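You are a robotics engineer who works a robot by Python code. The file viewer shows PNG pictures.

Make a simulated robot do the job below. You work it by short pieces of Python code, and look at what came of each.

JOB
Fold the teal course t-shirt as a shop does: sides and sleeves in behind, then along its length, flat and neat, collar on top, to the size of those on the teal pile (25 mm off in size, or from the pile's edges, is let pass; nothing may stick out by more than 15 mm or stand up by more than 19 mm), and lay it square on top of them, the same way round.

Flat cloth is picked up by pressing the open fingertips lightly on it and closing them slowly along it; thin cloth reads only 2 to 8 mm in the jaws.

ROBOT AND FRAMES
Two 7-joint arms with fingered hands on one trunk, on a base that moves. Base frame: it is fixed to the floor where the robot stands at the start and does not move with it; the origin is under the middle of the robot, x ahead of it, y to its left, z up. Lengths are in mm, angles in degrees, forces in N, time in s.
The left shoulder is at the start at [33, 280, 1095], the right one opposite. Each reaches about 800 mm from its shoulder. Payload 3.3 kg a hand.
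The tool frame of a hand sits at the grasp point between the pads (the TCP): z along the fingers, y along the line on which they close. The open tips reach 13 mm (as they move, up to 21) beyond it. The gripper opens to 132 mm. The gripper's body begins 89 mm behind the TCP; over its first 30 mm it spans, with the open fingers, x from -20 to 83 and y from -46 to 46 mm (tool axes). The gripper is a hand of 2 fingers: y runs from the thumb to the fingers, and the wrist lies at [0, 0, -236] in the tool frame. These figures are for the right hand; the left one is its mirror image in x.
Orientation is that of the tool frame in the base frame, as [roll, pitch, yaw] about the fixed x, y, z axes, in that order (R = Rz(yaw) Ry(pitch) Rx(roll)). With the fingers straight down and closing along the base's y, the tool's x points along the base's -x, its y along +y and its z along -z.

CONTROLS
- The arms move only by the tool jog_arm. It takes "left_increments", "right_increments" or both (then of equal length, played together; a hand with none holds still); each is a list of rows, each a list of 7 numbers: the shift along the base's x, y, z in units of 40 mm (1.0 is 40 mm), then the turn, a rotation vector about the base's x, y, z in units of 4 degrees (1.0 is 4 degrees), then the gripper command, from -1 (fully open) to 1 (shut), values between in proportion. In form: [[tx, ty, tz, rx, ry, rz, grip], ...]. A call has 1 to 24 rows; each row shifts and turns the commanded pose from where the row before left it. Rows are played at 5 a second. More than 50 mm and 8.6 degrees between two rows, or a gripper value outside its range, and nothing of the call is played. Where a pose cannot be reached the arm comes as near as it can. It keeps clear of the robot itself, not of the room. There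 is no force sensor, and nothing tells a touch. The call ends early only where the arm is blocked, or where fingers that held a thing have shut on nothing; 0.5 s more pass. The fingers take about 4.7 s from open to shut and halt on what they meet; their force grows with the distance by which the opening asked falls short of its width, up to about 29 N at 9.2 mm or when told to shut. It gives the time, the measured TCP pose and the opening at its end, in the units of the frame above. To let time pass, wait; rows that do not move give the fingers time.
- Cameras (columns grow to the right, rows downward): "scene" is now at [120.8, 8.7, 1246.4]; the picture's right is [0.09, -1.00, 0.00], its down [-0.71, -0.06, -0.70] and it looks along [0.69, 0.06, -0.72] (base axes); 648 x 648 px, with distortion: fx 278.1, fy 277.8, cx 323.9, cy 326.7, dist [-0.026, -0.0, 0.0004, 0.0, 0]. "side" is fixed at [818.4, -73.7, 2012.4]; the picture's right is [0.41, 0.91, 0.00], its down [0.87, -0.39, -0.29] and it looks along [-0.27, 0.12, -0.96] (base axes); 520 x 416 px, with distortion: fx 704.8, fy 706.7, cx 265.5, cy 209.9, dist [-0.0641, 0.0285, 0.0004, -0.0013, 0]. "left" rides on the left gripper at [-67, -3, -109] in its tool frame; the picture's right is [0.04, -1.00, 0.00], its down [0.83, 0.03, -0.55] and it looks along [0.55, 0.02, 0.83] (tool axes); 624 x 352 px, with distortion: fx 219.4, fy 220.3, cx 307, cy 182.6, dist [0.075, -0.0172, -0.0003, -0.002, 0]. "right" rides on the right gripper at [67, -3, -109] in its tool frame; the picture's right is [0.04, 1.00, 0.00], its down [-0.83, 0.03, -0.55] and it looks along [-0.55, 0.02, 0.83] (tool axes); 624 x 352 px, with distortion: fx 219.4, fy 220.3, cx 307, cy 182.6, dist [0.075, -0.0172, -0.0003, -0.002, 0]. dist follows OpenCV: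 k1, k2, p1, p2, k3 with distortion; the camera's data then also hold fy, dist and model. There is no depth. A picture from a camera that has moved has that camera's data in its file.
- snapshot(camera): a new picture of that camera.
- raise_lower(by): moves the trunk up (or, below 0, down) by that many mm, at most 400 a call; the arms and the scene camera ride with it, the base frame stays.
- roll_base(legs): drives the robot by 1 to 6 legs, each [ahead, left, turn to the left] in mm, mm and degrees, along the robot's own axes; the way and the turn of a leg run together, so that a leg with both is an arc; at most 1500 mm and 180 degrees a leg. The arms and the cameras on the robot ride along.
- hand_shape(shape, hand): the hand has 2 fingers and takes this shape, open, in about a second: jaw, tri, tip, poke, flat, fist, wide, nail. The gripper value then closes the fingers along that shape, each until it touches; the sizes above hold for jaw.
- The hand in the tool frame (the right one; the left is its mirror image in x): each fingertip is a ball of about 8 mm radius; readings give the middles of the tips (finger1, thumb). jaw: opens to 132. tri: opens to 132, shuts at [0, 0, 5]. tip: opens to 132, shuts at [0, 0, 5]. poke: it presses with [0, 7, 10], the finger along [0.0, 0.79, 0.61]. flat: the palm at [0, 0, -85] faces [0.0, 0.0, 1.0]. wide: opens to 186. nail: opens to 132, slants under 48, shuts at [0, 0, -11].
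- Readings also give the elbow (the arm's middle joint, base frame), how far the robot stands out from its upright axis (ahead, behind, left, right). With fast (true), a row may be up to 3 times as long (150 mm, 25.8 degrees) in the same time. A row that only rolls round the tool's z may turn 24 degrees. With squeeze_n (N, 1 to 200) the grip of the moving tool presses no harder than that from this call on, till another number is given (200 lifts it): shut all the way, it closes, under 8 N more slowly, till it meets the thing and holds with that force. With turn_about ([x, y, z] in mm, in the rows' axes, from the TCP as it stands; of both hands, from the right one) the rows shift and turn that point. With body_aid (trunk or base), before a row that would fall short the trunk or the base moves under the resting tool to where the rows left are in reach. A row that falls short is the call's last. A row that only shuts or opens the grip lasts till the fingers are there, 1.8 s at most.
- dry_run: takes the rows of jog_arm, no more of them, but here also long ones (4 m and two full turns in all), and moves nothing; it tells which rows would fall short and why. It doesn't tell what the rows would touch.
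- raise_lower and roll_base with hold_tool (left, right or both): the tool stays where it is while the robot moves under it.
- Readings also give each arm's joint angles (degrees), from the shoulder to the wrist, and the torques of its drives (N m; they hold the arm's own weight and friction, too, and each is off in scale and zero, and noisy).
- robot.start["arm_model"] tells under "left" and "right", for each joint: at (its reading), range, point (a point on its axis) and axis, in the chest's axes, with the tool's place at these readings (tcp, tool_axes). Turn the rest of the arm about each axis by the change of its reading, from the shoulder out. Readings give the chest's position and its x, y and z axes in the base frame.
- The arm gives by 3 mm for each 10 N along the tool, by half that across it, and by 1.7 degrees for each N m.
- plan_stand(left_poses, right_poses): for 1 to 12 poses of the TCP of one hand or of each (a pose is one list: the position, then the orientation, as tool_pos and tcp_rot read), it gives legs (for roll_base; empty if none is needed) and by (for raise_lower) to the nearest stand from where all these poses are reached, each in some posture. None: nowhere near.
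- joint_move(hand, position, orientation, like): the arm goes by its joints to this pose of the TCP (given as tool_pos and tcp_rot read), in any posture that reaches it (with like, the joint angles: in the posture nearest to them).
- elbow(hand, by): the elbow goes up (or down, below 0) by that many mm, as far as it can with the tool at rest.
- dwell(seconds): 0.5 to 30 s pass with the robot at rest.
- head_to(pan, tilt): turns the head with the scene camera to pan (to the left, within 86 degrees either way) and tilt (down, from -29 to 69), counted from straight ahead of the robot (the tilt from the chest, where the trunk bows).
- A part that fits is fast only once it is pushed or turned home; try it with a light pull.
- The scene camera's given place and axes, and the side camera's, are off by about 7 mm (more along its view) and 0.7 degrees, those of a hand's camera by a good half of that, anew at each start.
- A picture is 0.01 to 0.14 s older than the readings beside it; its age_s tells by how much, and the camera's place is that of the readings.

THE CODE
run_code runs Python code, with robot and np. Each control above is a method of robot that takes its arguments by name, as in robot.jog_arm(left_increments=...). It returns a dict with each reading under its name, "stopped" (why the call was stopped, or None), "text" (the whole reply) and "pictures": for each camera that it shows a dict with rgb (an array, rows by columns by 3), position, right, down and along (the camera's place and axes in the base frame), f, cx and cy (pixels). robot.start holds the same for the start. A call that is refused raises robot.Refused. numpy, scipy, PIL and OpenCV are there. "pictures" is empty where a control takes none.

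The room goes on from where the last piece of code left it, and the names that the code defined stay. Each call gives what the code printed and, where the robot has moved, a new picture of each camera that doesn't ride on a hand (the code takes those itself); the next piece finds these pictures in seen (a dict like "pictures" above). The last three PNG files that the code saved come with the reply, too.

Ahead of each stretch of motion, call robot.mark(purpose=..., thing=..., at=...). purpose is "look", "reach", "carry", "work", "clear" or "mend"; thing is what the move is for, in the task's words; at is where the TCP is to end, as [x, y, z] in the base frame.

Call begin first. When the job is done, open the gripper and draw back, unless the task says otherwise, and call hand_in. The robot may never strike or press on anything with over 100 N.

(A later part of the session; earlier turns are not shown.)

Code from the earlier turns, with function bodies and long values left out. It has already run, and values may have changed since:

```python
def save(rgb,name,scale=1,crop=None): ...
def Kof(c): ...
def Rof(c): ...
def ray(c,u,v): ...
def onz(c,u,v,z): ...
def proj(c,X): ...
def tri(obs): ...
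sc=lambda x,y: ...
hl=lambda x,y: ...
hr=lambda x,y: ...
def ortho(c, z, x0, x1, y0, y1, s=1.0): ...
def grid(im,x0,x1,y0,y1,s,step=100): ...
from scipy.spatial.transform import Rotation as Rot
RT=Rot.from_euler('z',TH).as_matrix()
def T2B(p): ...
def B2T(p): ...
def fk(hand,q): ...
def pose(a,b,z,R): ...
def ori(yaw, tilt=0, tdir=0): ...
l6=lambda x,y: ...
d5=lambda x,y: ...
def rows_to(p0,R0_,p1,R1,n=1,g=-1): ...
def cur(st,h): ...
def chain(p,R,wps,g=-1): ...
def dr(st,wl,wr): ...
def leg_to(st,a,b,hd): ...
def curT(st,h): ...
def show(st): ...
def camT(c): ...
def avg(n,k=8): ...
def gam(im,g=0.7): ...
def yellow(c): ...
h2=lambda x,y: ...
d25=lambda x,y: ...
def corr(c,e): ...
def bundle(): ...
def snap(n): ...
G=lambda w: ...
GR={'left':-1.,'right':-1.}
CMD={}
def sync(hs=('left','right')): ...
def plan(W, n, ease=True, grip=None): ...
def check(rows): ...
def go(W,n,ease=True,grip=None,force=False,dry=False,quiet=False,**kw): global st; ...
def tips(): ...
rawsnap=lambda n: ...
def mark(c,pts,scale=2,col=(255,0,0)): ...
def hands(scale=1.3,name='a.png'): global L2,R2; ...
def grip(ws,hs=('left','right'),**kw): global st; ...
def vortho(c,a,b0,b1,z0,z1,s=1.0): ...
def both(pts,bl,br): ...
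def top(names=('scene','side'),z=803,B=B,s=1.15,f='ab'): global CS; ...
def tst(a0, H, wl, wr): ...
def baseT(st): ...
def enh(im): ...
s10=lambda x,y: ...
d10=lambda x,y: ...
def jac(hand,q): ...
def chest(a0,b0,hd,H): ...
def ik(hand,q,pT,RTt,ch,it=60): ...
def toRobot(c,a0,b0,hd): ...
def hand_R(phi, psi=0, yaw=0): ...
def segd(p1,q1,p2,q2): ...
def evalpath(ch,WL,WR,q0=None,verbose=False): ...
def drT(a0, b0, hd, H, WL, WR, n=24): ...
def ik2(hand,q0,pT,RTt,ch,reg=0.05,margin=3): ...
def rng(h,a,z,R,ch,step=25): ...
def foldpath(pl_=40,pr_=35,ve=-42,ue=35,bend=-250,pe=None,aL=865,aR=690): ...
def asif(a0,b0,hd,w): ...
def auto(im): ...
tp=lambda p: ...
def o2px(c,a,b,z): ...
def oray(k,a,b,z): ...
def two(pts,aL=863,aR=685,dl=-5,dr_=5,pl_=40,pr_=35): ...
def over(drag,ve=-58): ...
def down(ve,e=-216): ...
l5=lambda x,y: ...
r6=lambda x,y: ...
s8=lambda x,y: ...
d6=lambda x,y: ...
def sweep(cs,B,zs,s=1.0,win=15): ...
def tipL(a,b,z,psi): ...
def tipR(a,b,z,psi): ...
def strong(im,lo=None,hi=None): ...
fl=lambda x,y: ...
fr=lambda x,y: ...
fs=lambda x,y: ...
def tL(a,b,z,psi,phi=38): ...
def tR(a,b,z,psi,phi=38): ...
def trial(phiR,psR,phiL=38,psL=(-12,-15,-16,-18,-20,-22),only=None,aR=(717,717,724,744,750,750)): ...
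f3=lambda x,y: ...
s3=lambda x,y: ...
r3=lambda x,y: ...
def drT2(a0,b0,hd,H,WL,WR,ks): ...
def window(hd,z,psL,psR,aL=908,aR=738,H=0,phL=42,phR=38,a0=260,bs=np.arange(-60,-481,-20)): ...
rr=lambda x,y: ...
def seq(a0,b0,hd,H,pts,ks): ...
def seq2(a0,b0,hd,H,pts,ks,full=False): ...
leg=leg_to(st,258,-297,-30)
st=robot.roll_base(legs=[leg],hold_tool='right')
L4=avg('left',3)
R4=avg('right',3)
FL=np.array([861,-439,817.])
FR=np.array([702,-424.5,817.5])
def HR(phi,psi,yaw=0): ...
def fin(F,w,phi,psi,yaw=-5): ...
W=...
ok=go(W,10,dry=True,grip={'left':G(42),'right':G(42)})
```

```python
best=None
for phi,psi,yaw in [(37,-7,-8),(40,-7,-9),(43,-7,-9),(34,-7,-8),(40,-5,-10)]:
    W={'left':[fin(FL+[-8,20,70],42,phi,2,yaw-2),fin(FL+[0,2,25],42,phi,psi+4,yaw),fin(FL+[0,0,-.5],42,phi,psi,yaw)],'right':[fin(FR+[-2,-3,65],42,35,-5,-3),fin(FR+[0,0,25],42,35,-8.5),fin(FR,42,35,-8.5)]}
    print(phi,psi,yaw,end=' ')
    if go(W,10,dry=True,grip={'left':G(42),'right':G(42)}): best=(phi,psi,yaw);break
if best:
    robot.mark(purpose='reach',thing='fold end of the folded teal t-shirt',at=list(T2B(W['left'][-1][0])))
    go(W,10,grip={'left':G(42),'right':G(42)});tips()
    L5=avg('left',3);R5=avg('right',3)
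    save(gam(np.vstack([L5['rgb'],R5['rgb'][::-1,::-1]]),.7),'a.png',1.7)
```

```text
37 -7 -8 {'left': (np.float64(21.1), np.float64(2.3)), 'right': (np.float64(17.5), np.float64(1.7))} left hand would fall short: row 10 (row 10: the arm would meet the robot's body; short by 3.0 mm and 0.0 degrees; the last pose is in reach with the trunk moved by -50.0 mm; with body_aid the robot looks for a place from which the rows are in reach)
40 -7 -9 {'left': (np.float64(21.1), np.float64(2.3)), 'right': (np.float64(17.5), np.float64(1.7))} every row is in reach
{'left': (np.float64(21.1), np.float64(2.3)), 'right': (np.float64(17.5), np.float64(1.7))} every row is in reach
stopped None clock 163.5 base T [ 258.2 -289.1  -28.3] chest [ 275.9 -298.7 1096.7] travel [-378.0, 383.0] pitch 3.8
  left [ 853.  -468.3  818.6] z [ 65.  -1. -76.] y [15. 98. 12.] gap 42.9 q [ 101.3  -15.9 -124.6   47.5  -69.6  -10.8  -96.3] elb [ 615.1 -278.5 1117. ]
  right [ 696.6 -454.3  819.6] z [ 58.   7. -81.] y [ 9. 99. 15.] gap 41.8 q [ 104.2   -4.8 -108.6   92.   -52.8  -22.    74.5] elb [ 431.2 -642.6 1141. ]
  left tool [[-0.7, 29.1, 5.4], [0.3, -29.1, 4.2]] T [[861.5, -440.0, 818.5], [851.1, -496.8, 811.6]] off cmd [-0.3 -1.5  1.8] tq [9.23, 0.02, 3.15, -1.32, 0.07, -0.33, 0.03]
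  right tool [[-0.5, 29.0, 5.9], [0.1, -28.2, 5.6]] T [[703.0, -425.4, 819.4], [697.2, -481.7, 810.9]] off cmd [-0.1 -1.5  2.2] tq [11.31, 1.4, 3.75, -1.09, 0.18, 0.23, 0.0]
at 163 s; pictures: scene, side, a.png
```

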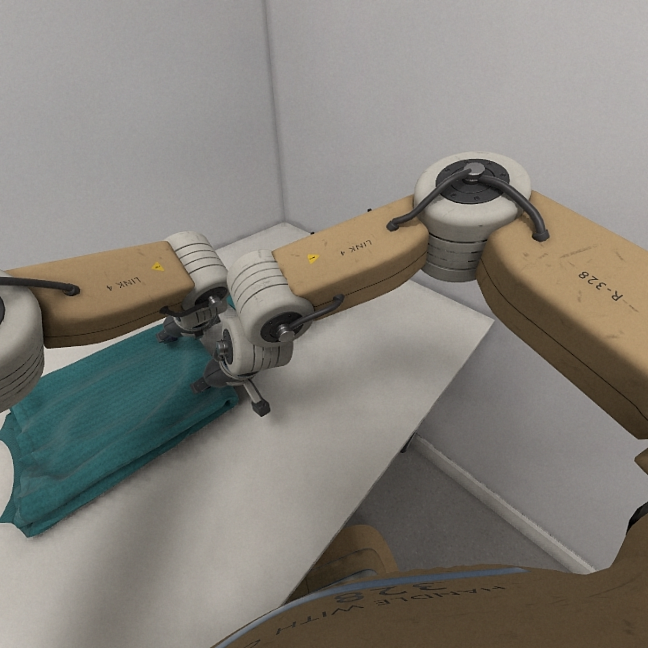

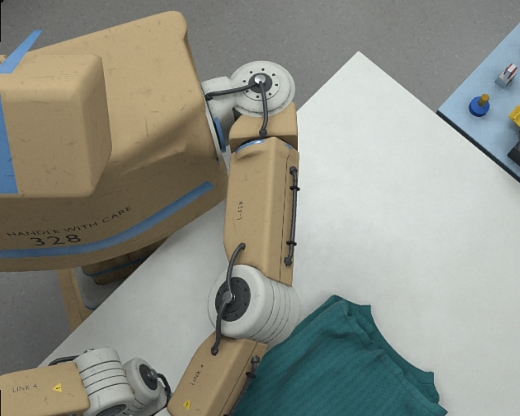

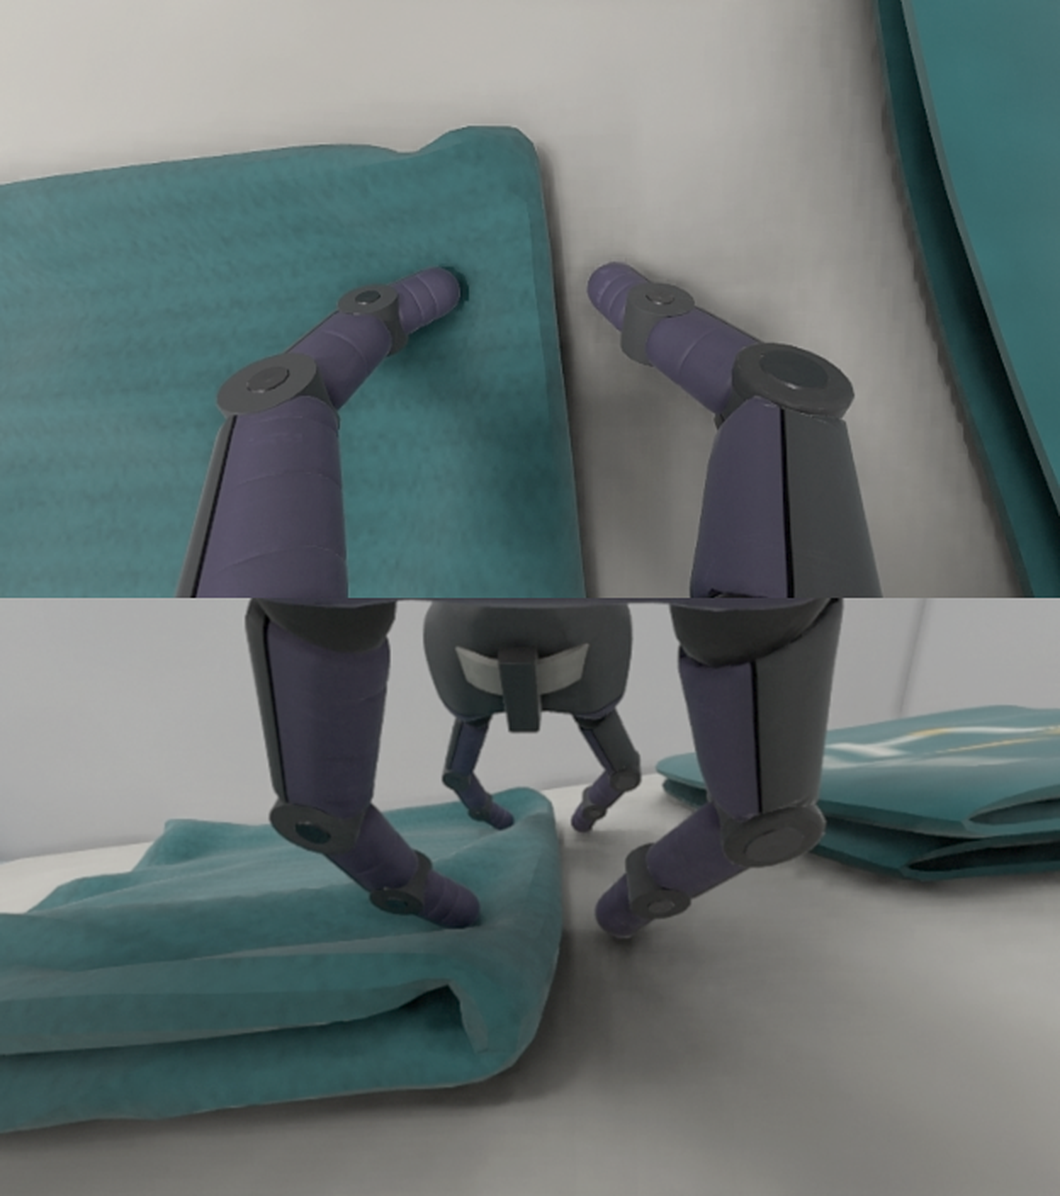

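```python
def exact(W,gs,dry=False,**kw):
    global st
    rows={}
    for h in W:
        p,R=CMD[h];o=[]
        for (p1,R1),g in zip(W[h],gs[h] if isinstance(gs,dict) else gs):
            o.append(list(RT@(np.array(p1)-p)/40)+list(RT@Rot.from_matrix(R1@R.T).as_rotvec(degrees=True)/4)+[g]);p,R=np.array(p1,float),R1
        rows[h]=np.array(o)
    ok,t=check(rows);print(t)
    if dry: return ok
    if not ok: raise RuntimeError('not in reach')
    st=robot.jog_arm(**{h+'_increments':r.tolist() for h,r in rows.items()},**kw)
    for h in W: CMD[h]=(np.array(W[h][-1][0],float),W[h][-1][1]);GR[h]=float(rows[h][-1,6])
    show(st)
    if st['stopped']: sync()
ws=[37,32,27,22,17,12]
pl=[-8,-9,-10,-9,-6,-2];pr=[-9.5,-11,-11.5,-10,-6,-2]
W={'left':[fin(FL+[0,0,-.5],w,40,p,-9) for w,p in zip(ws,pl)],'right':[fin(FR,w,35,p,-5) for w,p in zip(ws,pr)]}
for h in W: W[h]+=[W[h][-1]]*2
robot.mark(purpose='reach',thing='fold end of the folded teal t-shirt',at=list(T2B(W['left'][-1][0])))
exact(W,[G(w) for w in ws]+[1,1],squeeze_n=12);tips()
L5=avg('left',3);R5=avg('right',3)
save(gam(np.vstack([L5['rgb'],R5['rgb'][::-1,::-1]]),.7),'a.png',1.7)
```

```text
{'left': (np.float64(2.9), np.float64(4.0)), 'right': (np.float64(3.0), np.float64(4.0))} every row is in reach
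stopped None clock 165.9 base T [ 258.5 -288.8  -28.3] chest [ 276.3 -298.4 1096.3] travel [-378.0, 383.0] pitch 3.8
  left [ 855.2 -452.7  820.2] z [ 64.  -7. -77.] y [16. 99.  4.] gap 14.2 q [ 102.5   -5.7 -117.5   61.9  -69.5  -19.1  -92.1] elb [ 648.7 -242.8 1128. ]
  right [ 697.5 -438.7  822. ] z [ 57.  -2. -82.] y [  9. 100.   4.] gap 11.0 q [ 106.8  -13.3 -109.4   87.1  -58.9  -20.1   77.9] elb [ 440.6 -599.9 1150. ]
  left tool [[-0.7, 9.8, 3.6], [-0.6, -12.4, 4.3]] T [[859.5, -443.4, 818.3], [856.4, -465.4, 816.8]] off cmd [-0.5 -0.9  0.3] tq [9.71, 0.18, 4.12, -0.85, -0.12, -0.37, -0.05]
  right tool [[0.0, 7.5, 2.6], [-0.1, -12.6, 4.4]] T [[699.7, -431.3, 820.2], [699.0, -451.4, 818.0]] off cmd [-0.4 -1.   0.9] tq [12.22, 2.67, 4.51, -1.41, 0.32, -0.24, -0.06]
at 166 s; pictures: scene, side, a.png
```

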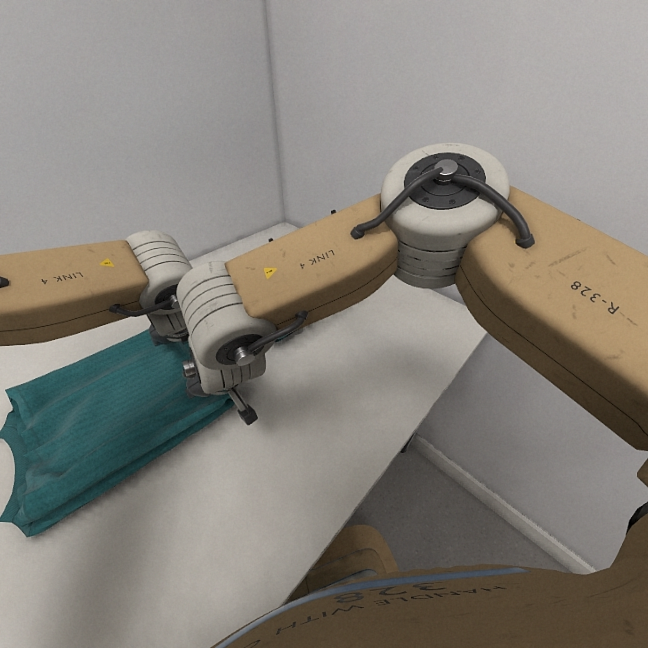

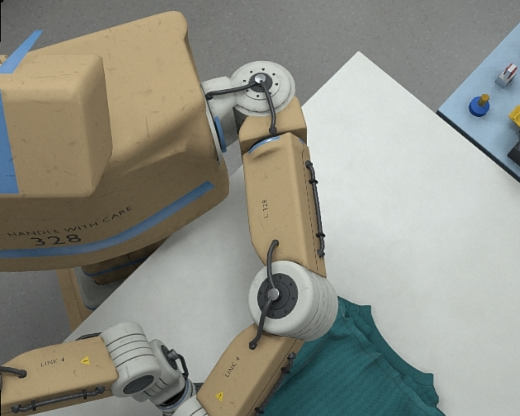

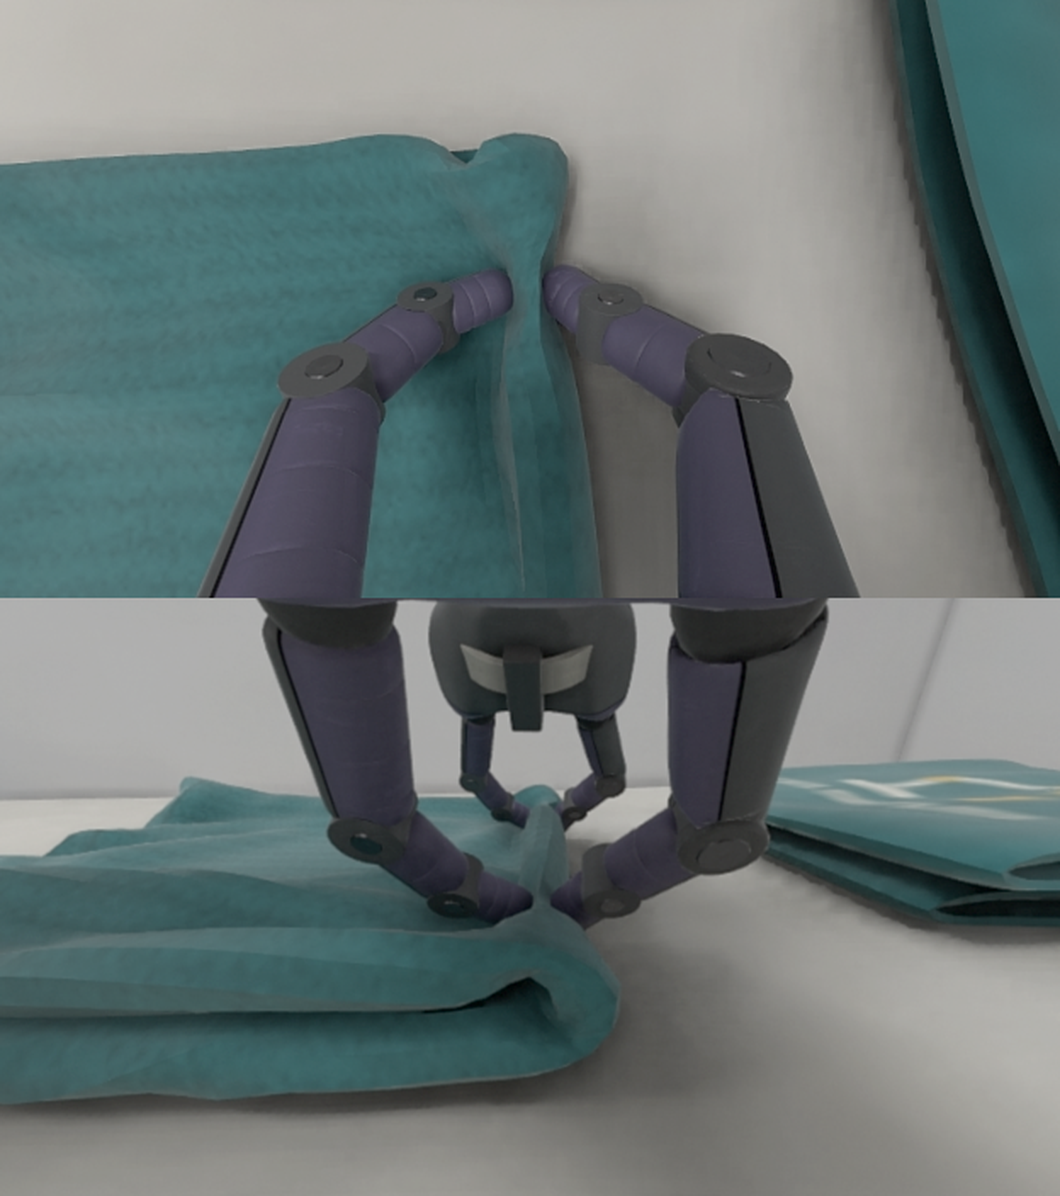

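```python
oc={'left':np.array([-0.6,-1.3,4.0]),'right':np.array([0,-2.5,3.5])}   # pinch middle in the tool frame
for h in oc: p,R=curT(st,h);print(h,p+R@oc[h])
SP=160
def pair(ac,b,z,ul,ur,pl=40,pr=35,yaw=0,db=0,dz=0):
    d=Rot.from_euler('z',yaw,degrees=True).as_matrix()@[SP/2,0,0]
    RL=HR(pl,ul,yaw-4);RR=HR(pr,ur,yaw);c=np.array([ac,b,z],float)
    return (c+d+[0,db/2,dz/2]-RL@oc['left'],RL),(c-d-[0,db/2,dz/2]-RR@oc['right'],RR)
def WW(ps): return {'left':[p[0] for p in ps],'right':[p[1] for p in ps]}
def test(a0,b0,hd,H,ps,ks):
    W=WW(ps);o,t=drT2(a0,b0,hd,H,W['left'],W['right'],ks);return {h:o[h][0] for h in o}
for b0,hd,H,ul,pl in [(-560,-28.3,0,68,48),(-555,-33,0,62,44),(-555,-33,0,55,42),(-560,-28.3,100,60,42),(-545,-35,0,60,44),(-575,-28.3,0,62,45)]:
    ps=[pair(800,b0-250,1050,35,0,41,35),pair(823,-922,1192,ul,18,pl,36),pair(823,-915,1150,ul,18,pl,36),pair(823,-800,1035,45,5,42,35),pair(823,-695,930,45,-14,40,35)]
    ch=chest(258,b0,hd,H);q,e,P=ik2('right',[125,5,-110,60,-60,-15,80],*ps[1][1],ch)
    print(b0,hd,H,ul,pl,test(258,b0,hd,H,ps,[4,6,2,6,6]),'elb',P[3].round(),'sh',P[1].round(),round(e,1))
```

```text
left [ 858.  -454.4  817.5]
right [ 699.3 -441.3  819. ]
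-560 -28.3 0 68 48 {'left': [], 'right': [10]} elb [ 368. -826. 1297.] sh [ 156. -825. 1094.] 1.3
-555 -33 0 62 44 {'left': [], 'right': [8, 9, 10, 11, 12, 18, 19, 20, 21, 22, 23, 24]} elb [ 358. -818. 1284.] sh [ 135. -810. 1094.] 8.8
-555 -33 0 55 42 {'left': [], 'right': [8, 9, 10, 11, 12, 18, 19, 20, 21, 22, 23, 24]} elb [ 358. -818. 1284.] sh [ 135. -810. 1094.] 8.8
-560 -28.3 100 60 42 {'left': [], 'right': []} elb [ 363. -887. 1386.] sh [ 151. -822. 1195.] 0.1
-545 -35 0 60 44 {'left': [], 'right': [7, 8, 9, 10, 11, 12, 13, 14, 15, 16, 17, 18, 19, 20, 21, 22, 23, 24]} elb [ 351. -813. 1281.] sh [ 126. -796. 1094.] 12.9
-575 -28.3 0 62 45 {'left': [], 'right': [10]} elb [ 366. -833. 1299.] sh [ 156. -840. 1094.] 1.0
at 166 s; pictures: scene, side
```

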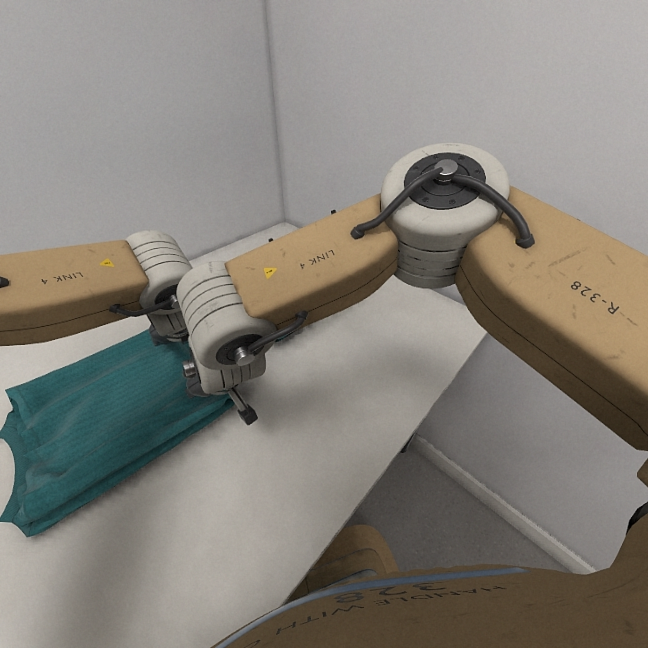

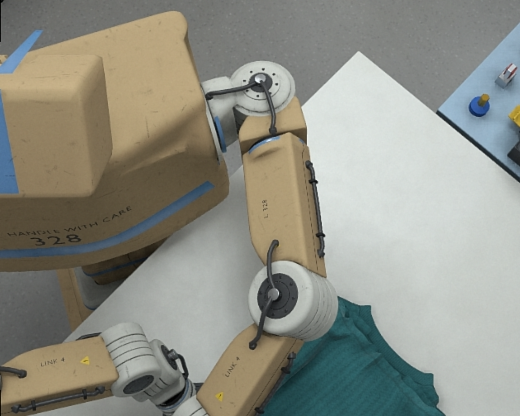

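```python
robot.mark(purpose='carry',thing='folded teal t-shirt',at=list(T2B([903,-650,1198])))
st=robot.raise_lower(by=100);sync();show(st)
ps=[pair(785,-468,1000,12,-2,40,35,-3.5),pair(800,-510,1120,32,3,41,35,-1.5),pair(810,-550,1185,45,9,41,35,0),pair(817,-600,1198,54,14,42,36),pair(823,-648,1198,61,18,42,36)]
if go(WW(ps),18,dry=True):
    go(WW(ps),18);tips()
L5=avg('left',2);R5=avg('right',2)
save(gam(np.vstack([L5['rgb'],R5['rgb'][::-1,::-1]]),.7),'a.png',1.7)
```

```text
stopped None clock 167.7 base T [ 261.  -289.8  -28.3] chest [ 270.5 -294.9 1195.8] travel [-478.0, 283.0] pitch 1.7
  left [ 855.6 -452.9  918.7] z [ 64.  -7. -76.] y [16. 99.  4.] gap 9.7 q [  98.5   -5.6 -114.8   58.6  -69.6  -21.3  -95.7] elb [ 642.7 -239.1 1220. ]
  right [ 697.9 -439.   920.5] z [ 57.  -2. -82.] y [  9. 100.   4.] gap 11.0 q [ 86.9  -9.6 -87.   80.8 -75.  -36.3  61.2] elb [ 434.4 -614.6 1175. ]
{'left': (np.float64(29.0), np.float64(4.7)), 'right': (np.float64(29.7), np.float64(2.7))} every row is in reach
{'left': (np.float64(29.0), np.float64(4.7)), 'right': (np.float64(29.7), np.float64(2.7))} every row is in reach
stopped None clock 172.7 base T [ 260.8 -290.5  -28.3] chest [ 270.3 -295.6 1195.8] travel [-478.0, 283.0] pitch 1.7
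  left [ 899.7 -645.6 1199.8] z [ 62. -70. -36.] y [  4.  48. -88.] gap 8.6 q [107.7  -9.5 -94.1  30.1 -35.4 -11.1 -91.1] elb [ 619.2 -250.9 1273. ]
  right [ 739.8 -645.4 1200.4] z [ 59. -25. -77.] y [ -0.  95. -31.] gap 11.0 q [ 133.5   -2.6 -111.1   56.4  -70.1   15.2   28.3] elb [ 363.9 -619.4 1383. ]
  left tool [[-0.4, 9.5, 3.3], [-0.3, -11.0, 4.0]] T [[902.4, -643.1, 1190.4], [902.0, -653.5, 1208.1]] off cmd [-0.4 -0.6  1.7] tq [11.63, 2.25, 4.03, -0.08, 2.02, -0.4, 0.0]
  right tool [[0.0, 7.5, 2.6], [-0.2, -11.5, 3.2]] T [[741.4, -638.9, 1196.1], [741.9, -657.1, 1201.6]] off cmd [-1.1 -0.6  0.5] tq [14.17, 3.82, 2.5, -4.16, 0.5, -0.44, -0.1]
at 173 s; pictures: scene, side, a.png
```

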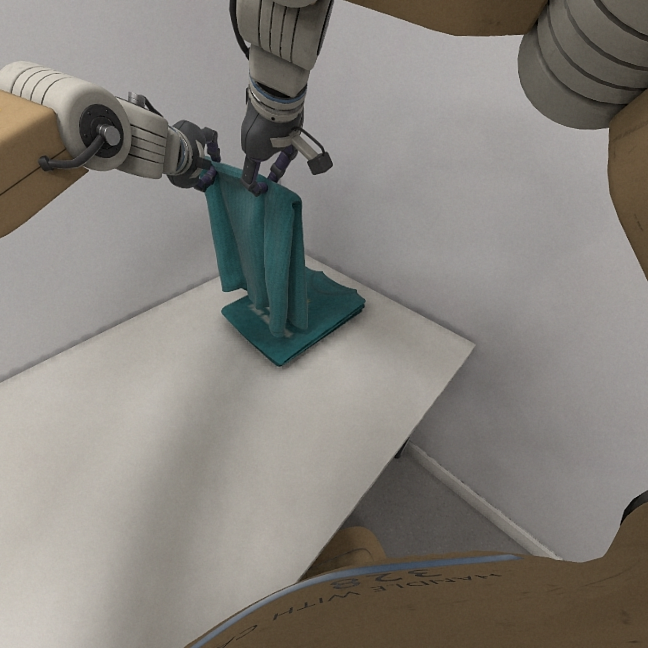

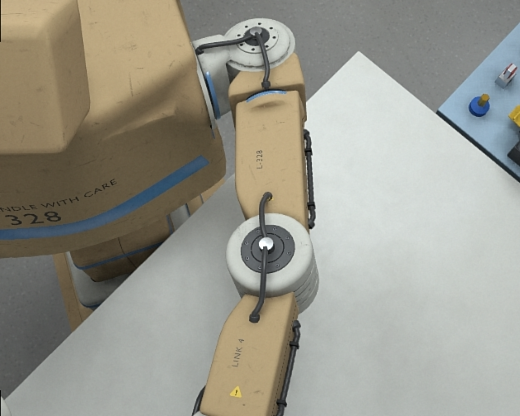

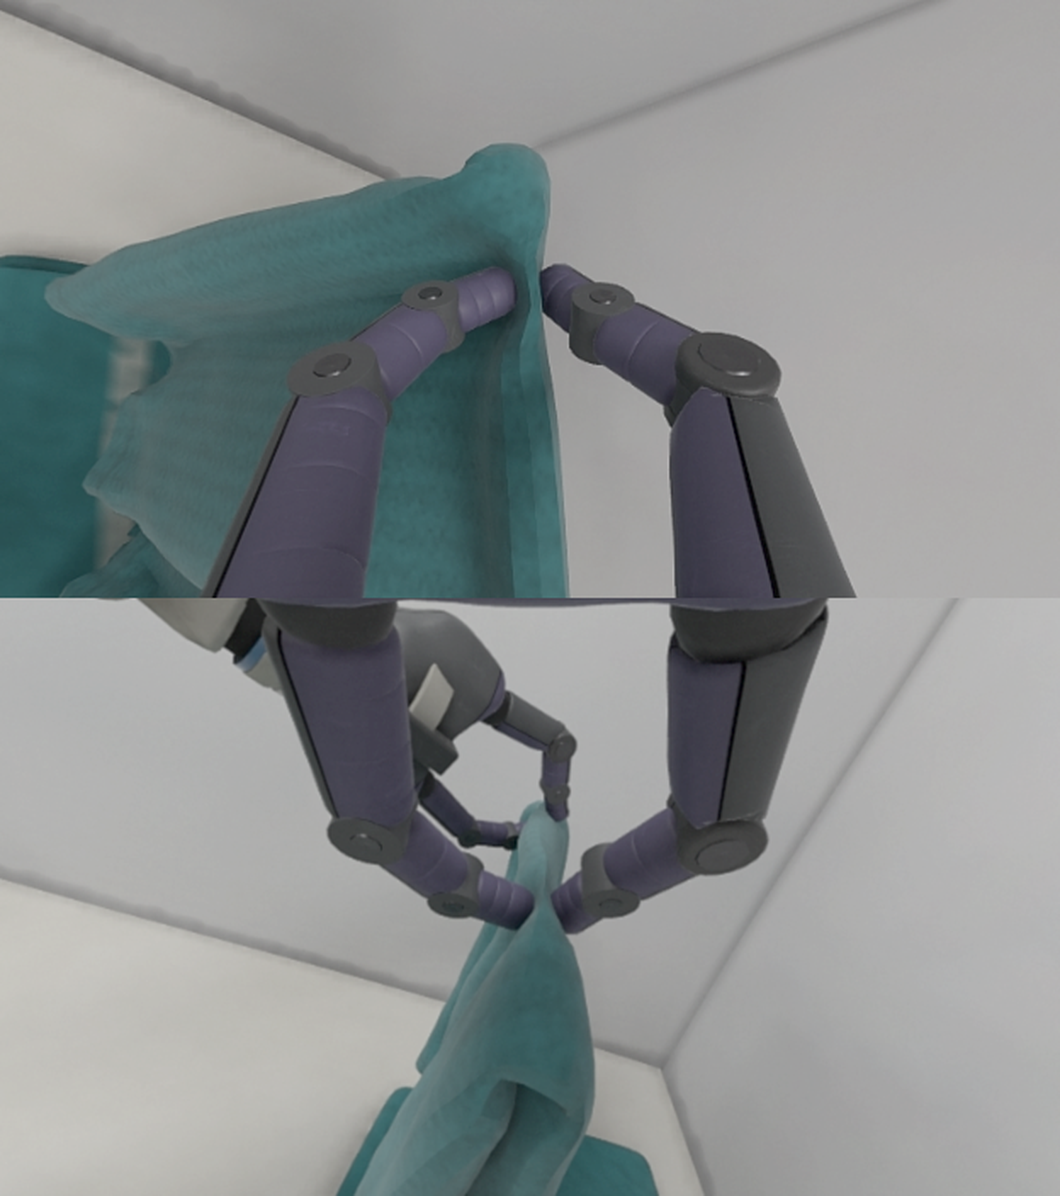

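```python
S5=avg('scene',4);L5=avg('left',3);R5=avg('right',3)
save(strong(S5['rgb'],15,120),'a.png',5,(180,140,380,380))
save(strong(L5['rgb'],30,150),'b.png',3,(0,60,360,352))
print(S5['position'],L5['position'],R5['position'])
```

```text
[ 348.1 -362.9 1351.4] [ 884.9 -541.1 1258.2] [ 622.3 -633.6 1249.6]
at 174 s; pictures: a.png, b.png
```

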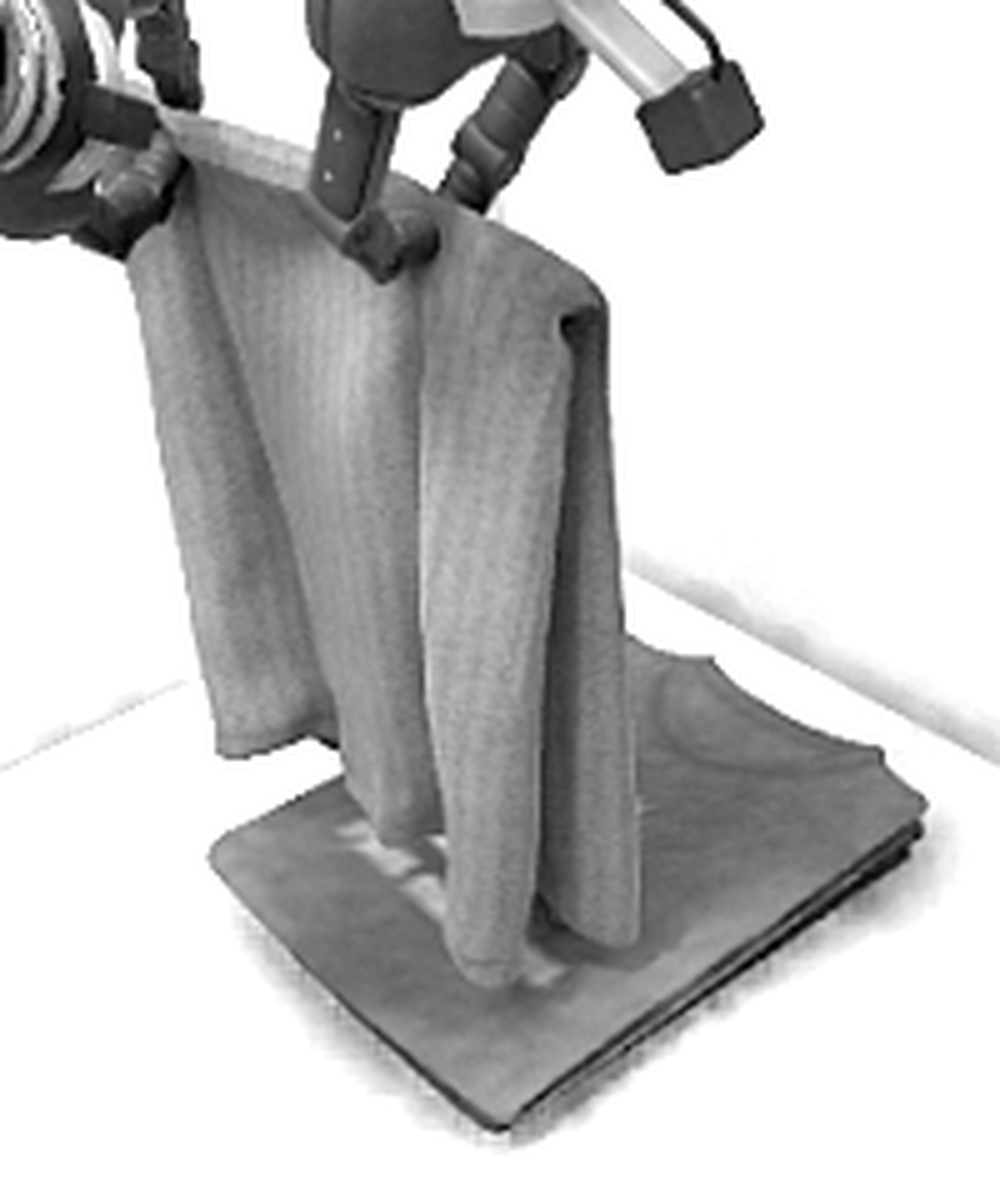

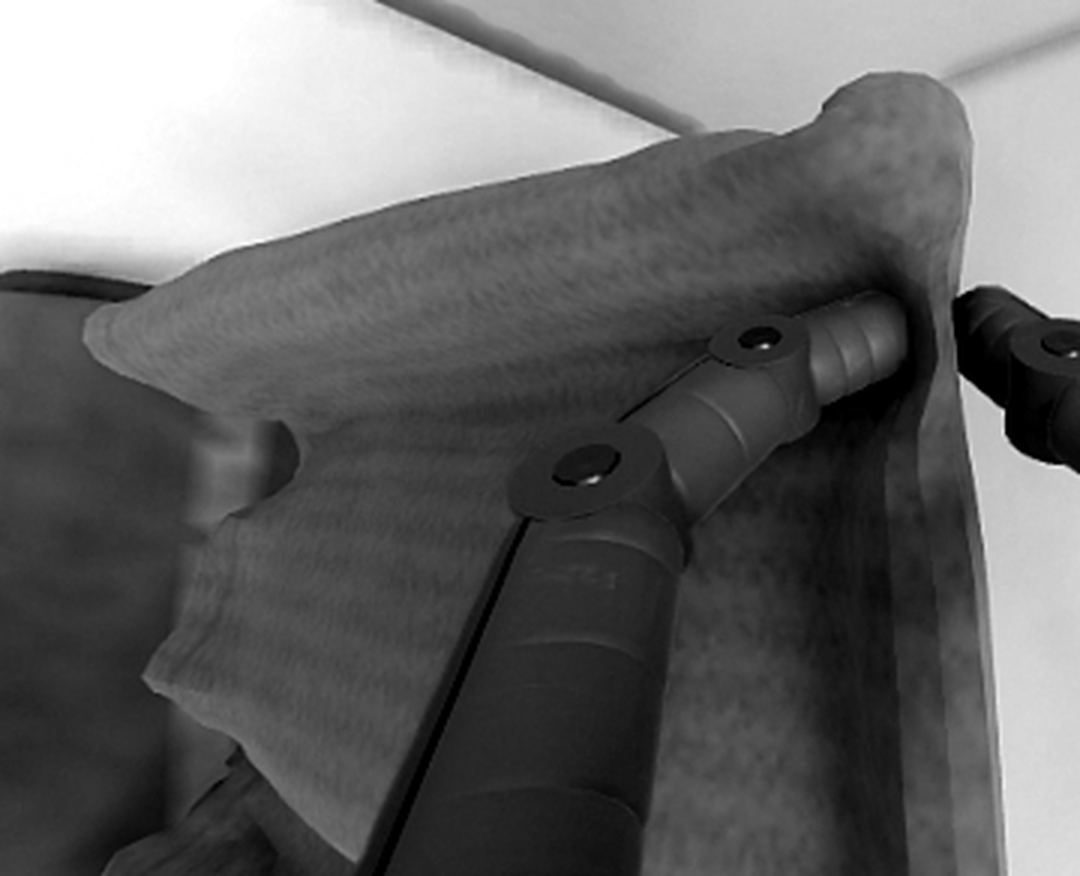

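```python
s5=lambda x,y:(S5,180+x/5-.4,140+y/5-.4)
l5=lambda x,y:(L5,x/3-.33,60+y/3-.33)
print('far hem corner',tri([s5(220,752),l5(85,335)]))
print('valley',tri([s5(325,740),l5(298,450)]))
print('mid bump',tri([s5(385,843),l5(145,680)]))
def onb(c,u,v,b):
    p0=np.array(c['position']);p1=onz(c,u,v,800.);d=p1-p0;return p0+d*(b-p0[1])/d[1]
def onzz(c,u,v,z): return onz(c,u,v,z)
for n,xy in {'near hem':(480,988),'near hem r':(525,965),'near shoulder':(630,945),'nsh2':(545,920)}.items():
    print(n,[onz(*s5(*xy),z).round() for z in (870,885,900)])
print('near top corner',[onb(*s5(603,305),b).round() for b in (-650,-660,-670)])
for n,xy in {'pile nl':(500,1130),'pile fl':(210,858),'pile nr':(925,803),'tip n':(882,750),'tip f':(710,658)}.items(): print(n,onz(*s5(*xy),829).round())
```

```text
far hem corner (array([ 931.3, -604.2,  905.4]), [0.1, 0.1])
valley (array([ 891.4, -648.7,  912.9]), [5.1, 5.1])
mid bump (array([ 815.2, -622.1,  901.3]), [0.1, 0.1])
near hem [array([ 732., -608.,  870.]), array([ 720., -601.,  885.]), array([ 708., -593.,  900.])]
near hem r [array([ 728., -633.,  870.]), array([ 716., -624.,  885.]), array([ 704., -616.,  900.])]
near shoulder [array([ 701., -677.,  870.]), array([ 690., -667.,  885.]), array([ 679., -657.,  900.])]
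nsh2 [array([ 744., -660.,  870.]), array([ 732., -650.,  885.]), array([ 719., -641.,  900.])]
near top corner [array([ 667., -650., 1190.]), array([ 678., -660., 1184.]), array([ 689., -670., 1178.])]
pile nl [ 689. -578.  829.]
pile fl [ 951. -588.  829.]
pile nr [ 690. -903.  829.]
tip n [ 740. -925.  829.]
tip f [ 884. -924.  829.]
at 174 s; pictures: none, as the robot has not moved
```

```python
save(gam(S5['rgb'],.7),'a.png',3.5,(270,300,620,600))
for n,(u,v) in {'table nr':(476,345),'table fr':(303,251),'tab r':(400,302)}.items(): print(n,onz(S5,u,v,800).round())
for n,(u,v) in {'leg':(398,457),'skirt bottom':(480,510),'skirt b2':(415,458),'skirt3':(530,550)}.items(): print(n,onz(S5,u,v,0).round())
for z in (150,250,350): print(z,[onz(S5,u,v,z).round() for u,v in [(352,526),(375,531),(385,555)]])
print(st['stands out'])
```

```text
table nr [ 382. -991.  800.]
table fr [ 1060. -1005.   800.]
tab r [  625. -1002.   800.]
leg [ 418. -955.    0.]
skirt bottom [   44. -1006.     0.]
skirt b2 [  357. -1005.     0.]
skirt3 [ -158. -1005.     0.]
150 [array([ 397., -571.,  150.]), array([ 328., -615.,  150.]), array([ 262., -583.,  150.])]
250 [array([ 393., -553.,  250.]), array([ 330., -594.,  250.]), array([ 270., -565.,  250.])]
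350 [array([ 389., -536.,  350.]), array([ 331., -573.,  350.]), array([ 277., -546.,  350.])]
[750.0, 300.0, 340.0, 340.0]
at 174 s; pictures: a.png
```

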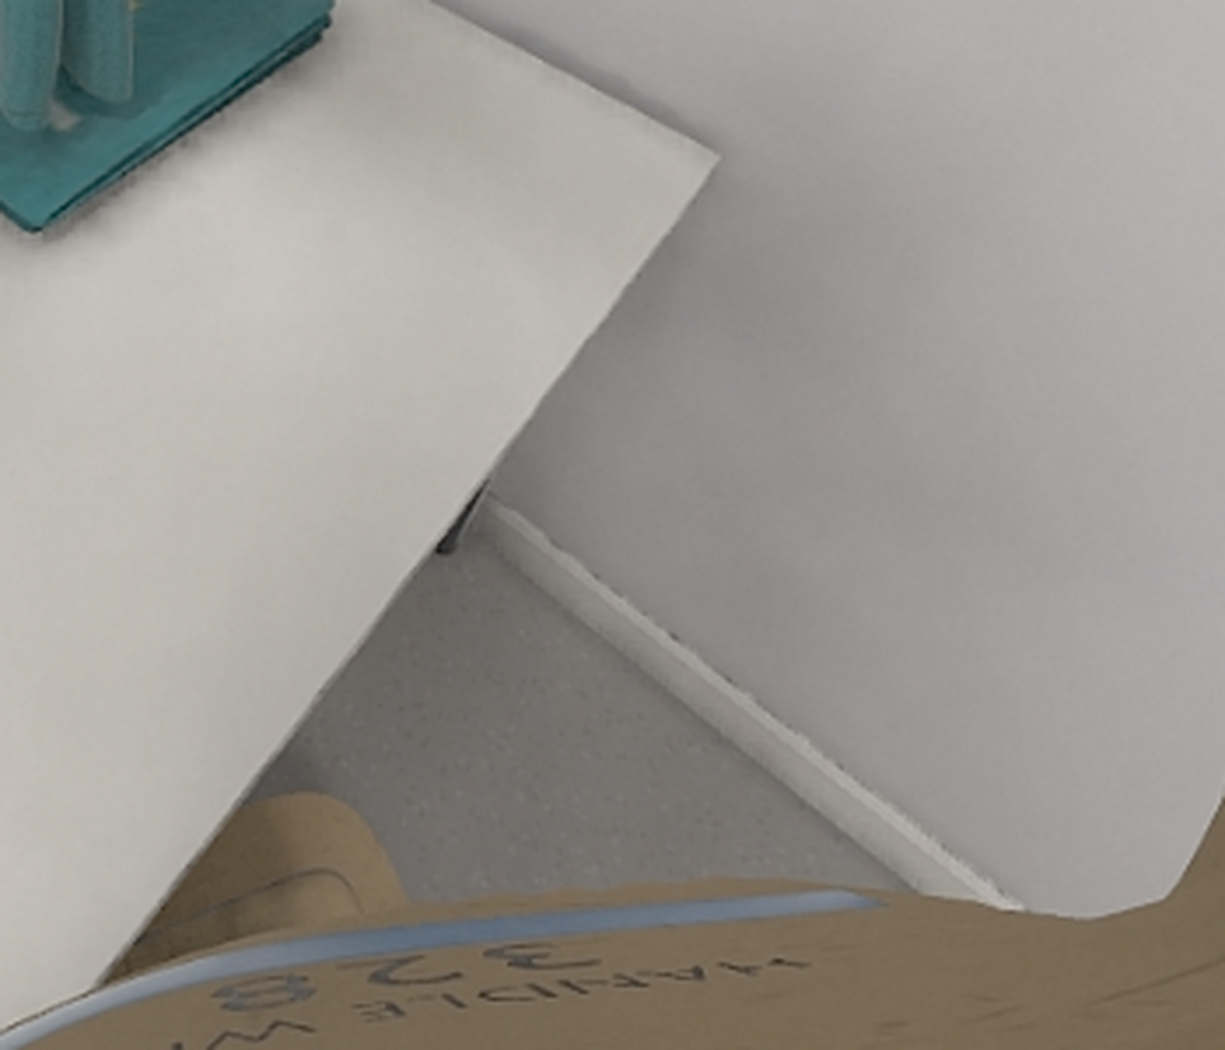

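```python
leg=leg_to(st,260,-572,baseT(st)[2]);print(leg)
robot.mark(purpose='carry',thing='folded teal t-shirt',at=list(T2B([900,-928,1200])))
st=robot.roll_base(legs=[[leg[0],leg[1],0]]);sync();show(st)
S5=avg('scene',3);L5=avg('left',2);R5=avg('right',2)
save(strong(S5['rgb'],15,120),'a.png',4,(170,140,380,400))
save(gam(np.vstack([L5['rgb'],R5['rgb'][::-1,::-1]]),.7),'b.png',1.7)
for h in oc: p,R=curT(st,h);print(h,p+R@oc[h])
```

```text
[132.84682171819992, -248.19988316672678, 0.0]
stopped None clock 176.1 base T [ 261.6 -563.9  -28.6] chest [ 271.1 -569.1 1195.8] travel [-478.0, 283.0] pitch 1.7
  left [ 898.1 -922.8 1199.3] z [ 61. -70. -36.] y [  4.  48. -87.] gap 8.6 q [107.8 -10.3 -94.   28.4 -36.  -10.1 -91.3] elb [ 616.8 -530.1 1274. ]
  right [ 738.7 -921.4 1200.4] z [ 59. -25. -77.] y [  0.  95. -31.] gap 11.0 q [ 133.5   -2.6 -111.1   56.4  -70.2   15.2   28.3] elb [ 363.  -892.8 1383. ]
left [ 901.  -925.9 1199.2]
right [ 740.8 -924.6 1198.5]
at 176 s; pictures: scene, side, a.png, b.png
```

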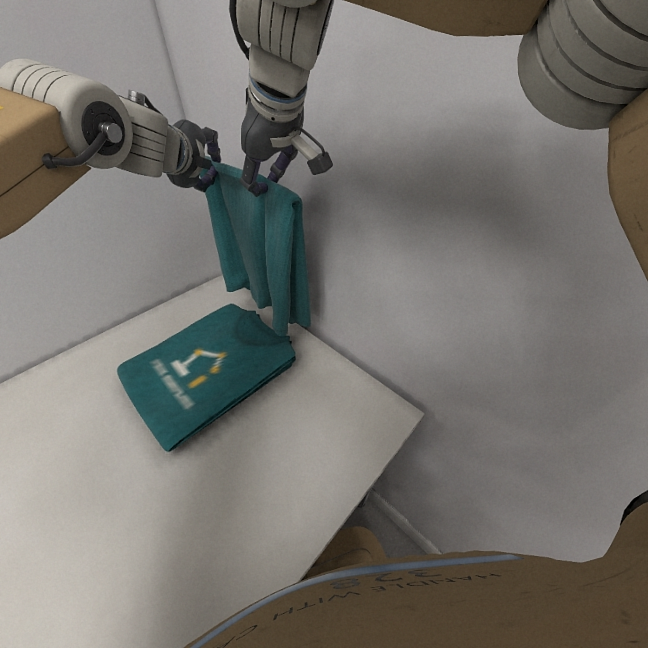

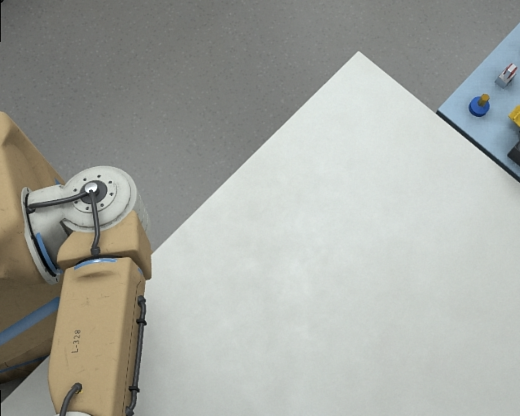

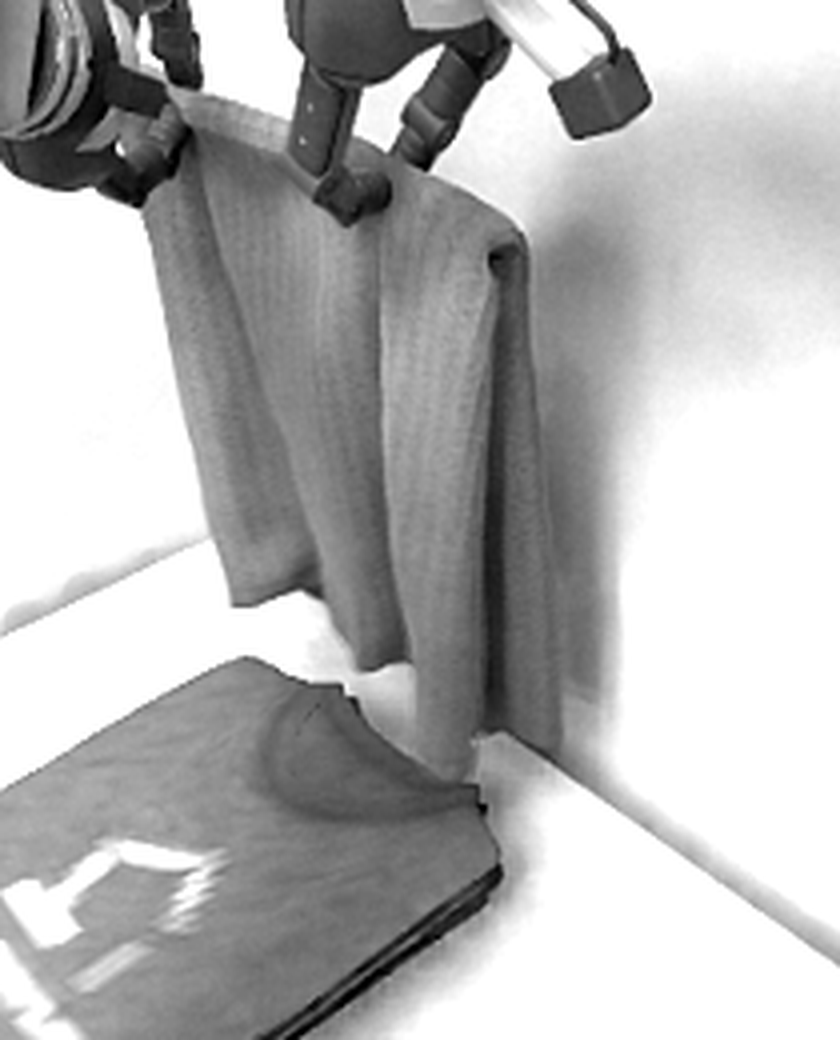

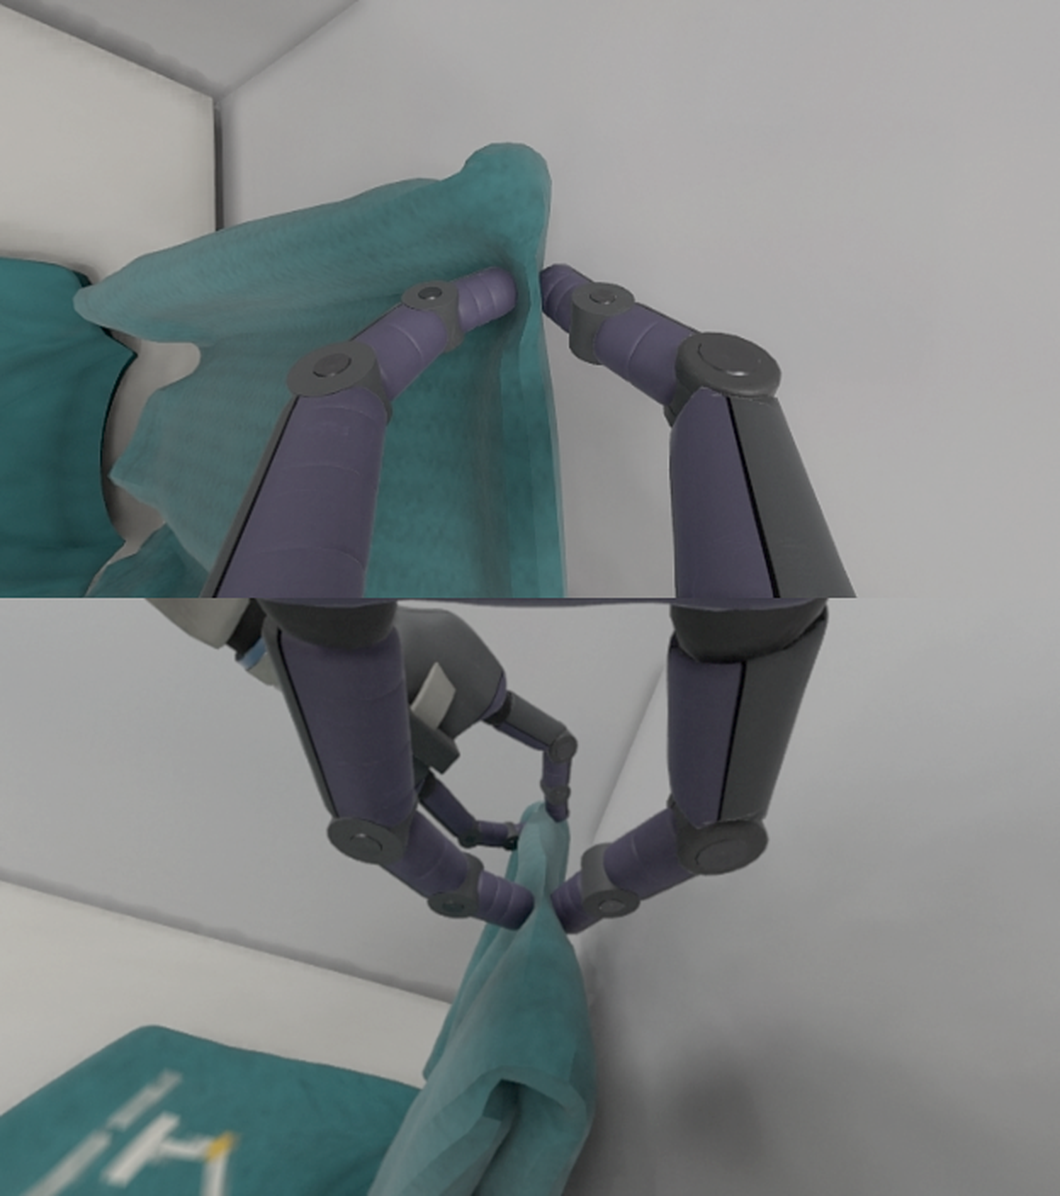

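```python
Bq=(640,1010,-990,-540)
ims=[grid(gam(ortho(c,829,*Bq,s=1.4),.7),*Bq,1.4,20) for c in (S5,L5)]
save(np.hstack(ims),'a.png',1.3)
ims=[grid(gam(ortho(c,829,*Bq,s=1.4),.7),*Bq,1.4,20) for c in (L4,R5)]
save(np.hstack(ims),'b.png',1.3)
```

```text
at 176 s; pictures: a.png, b.png
```

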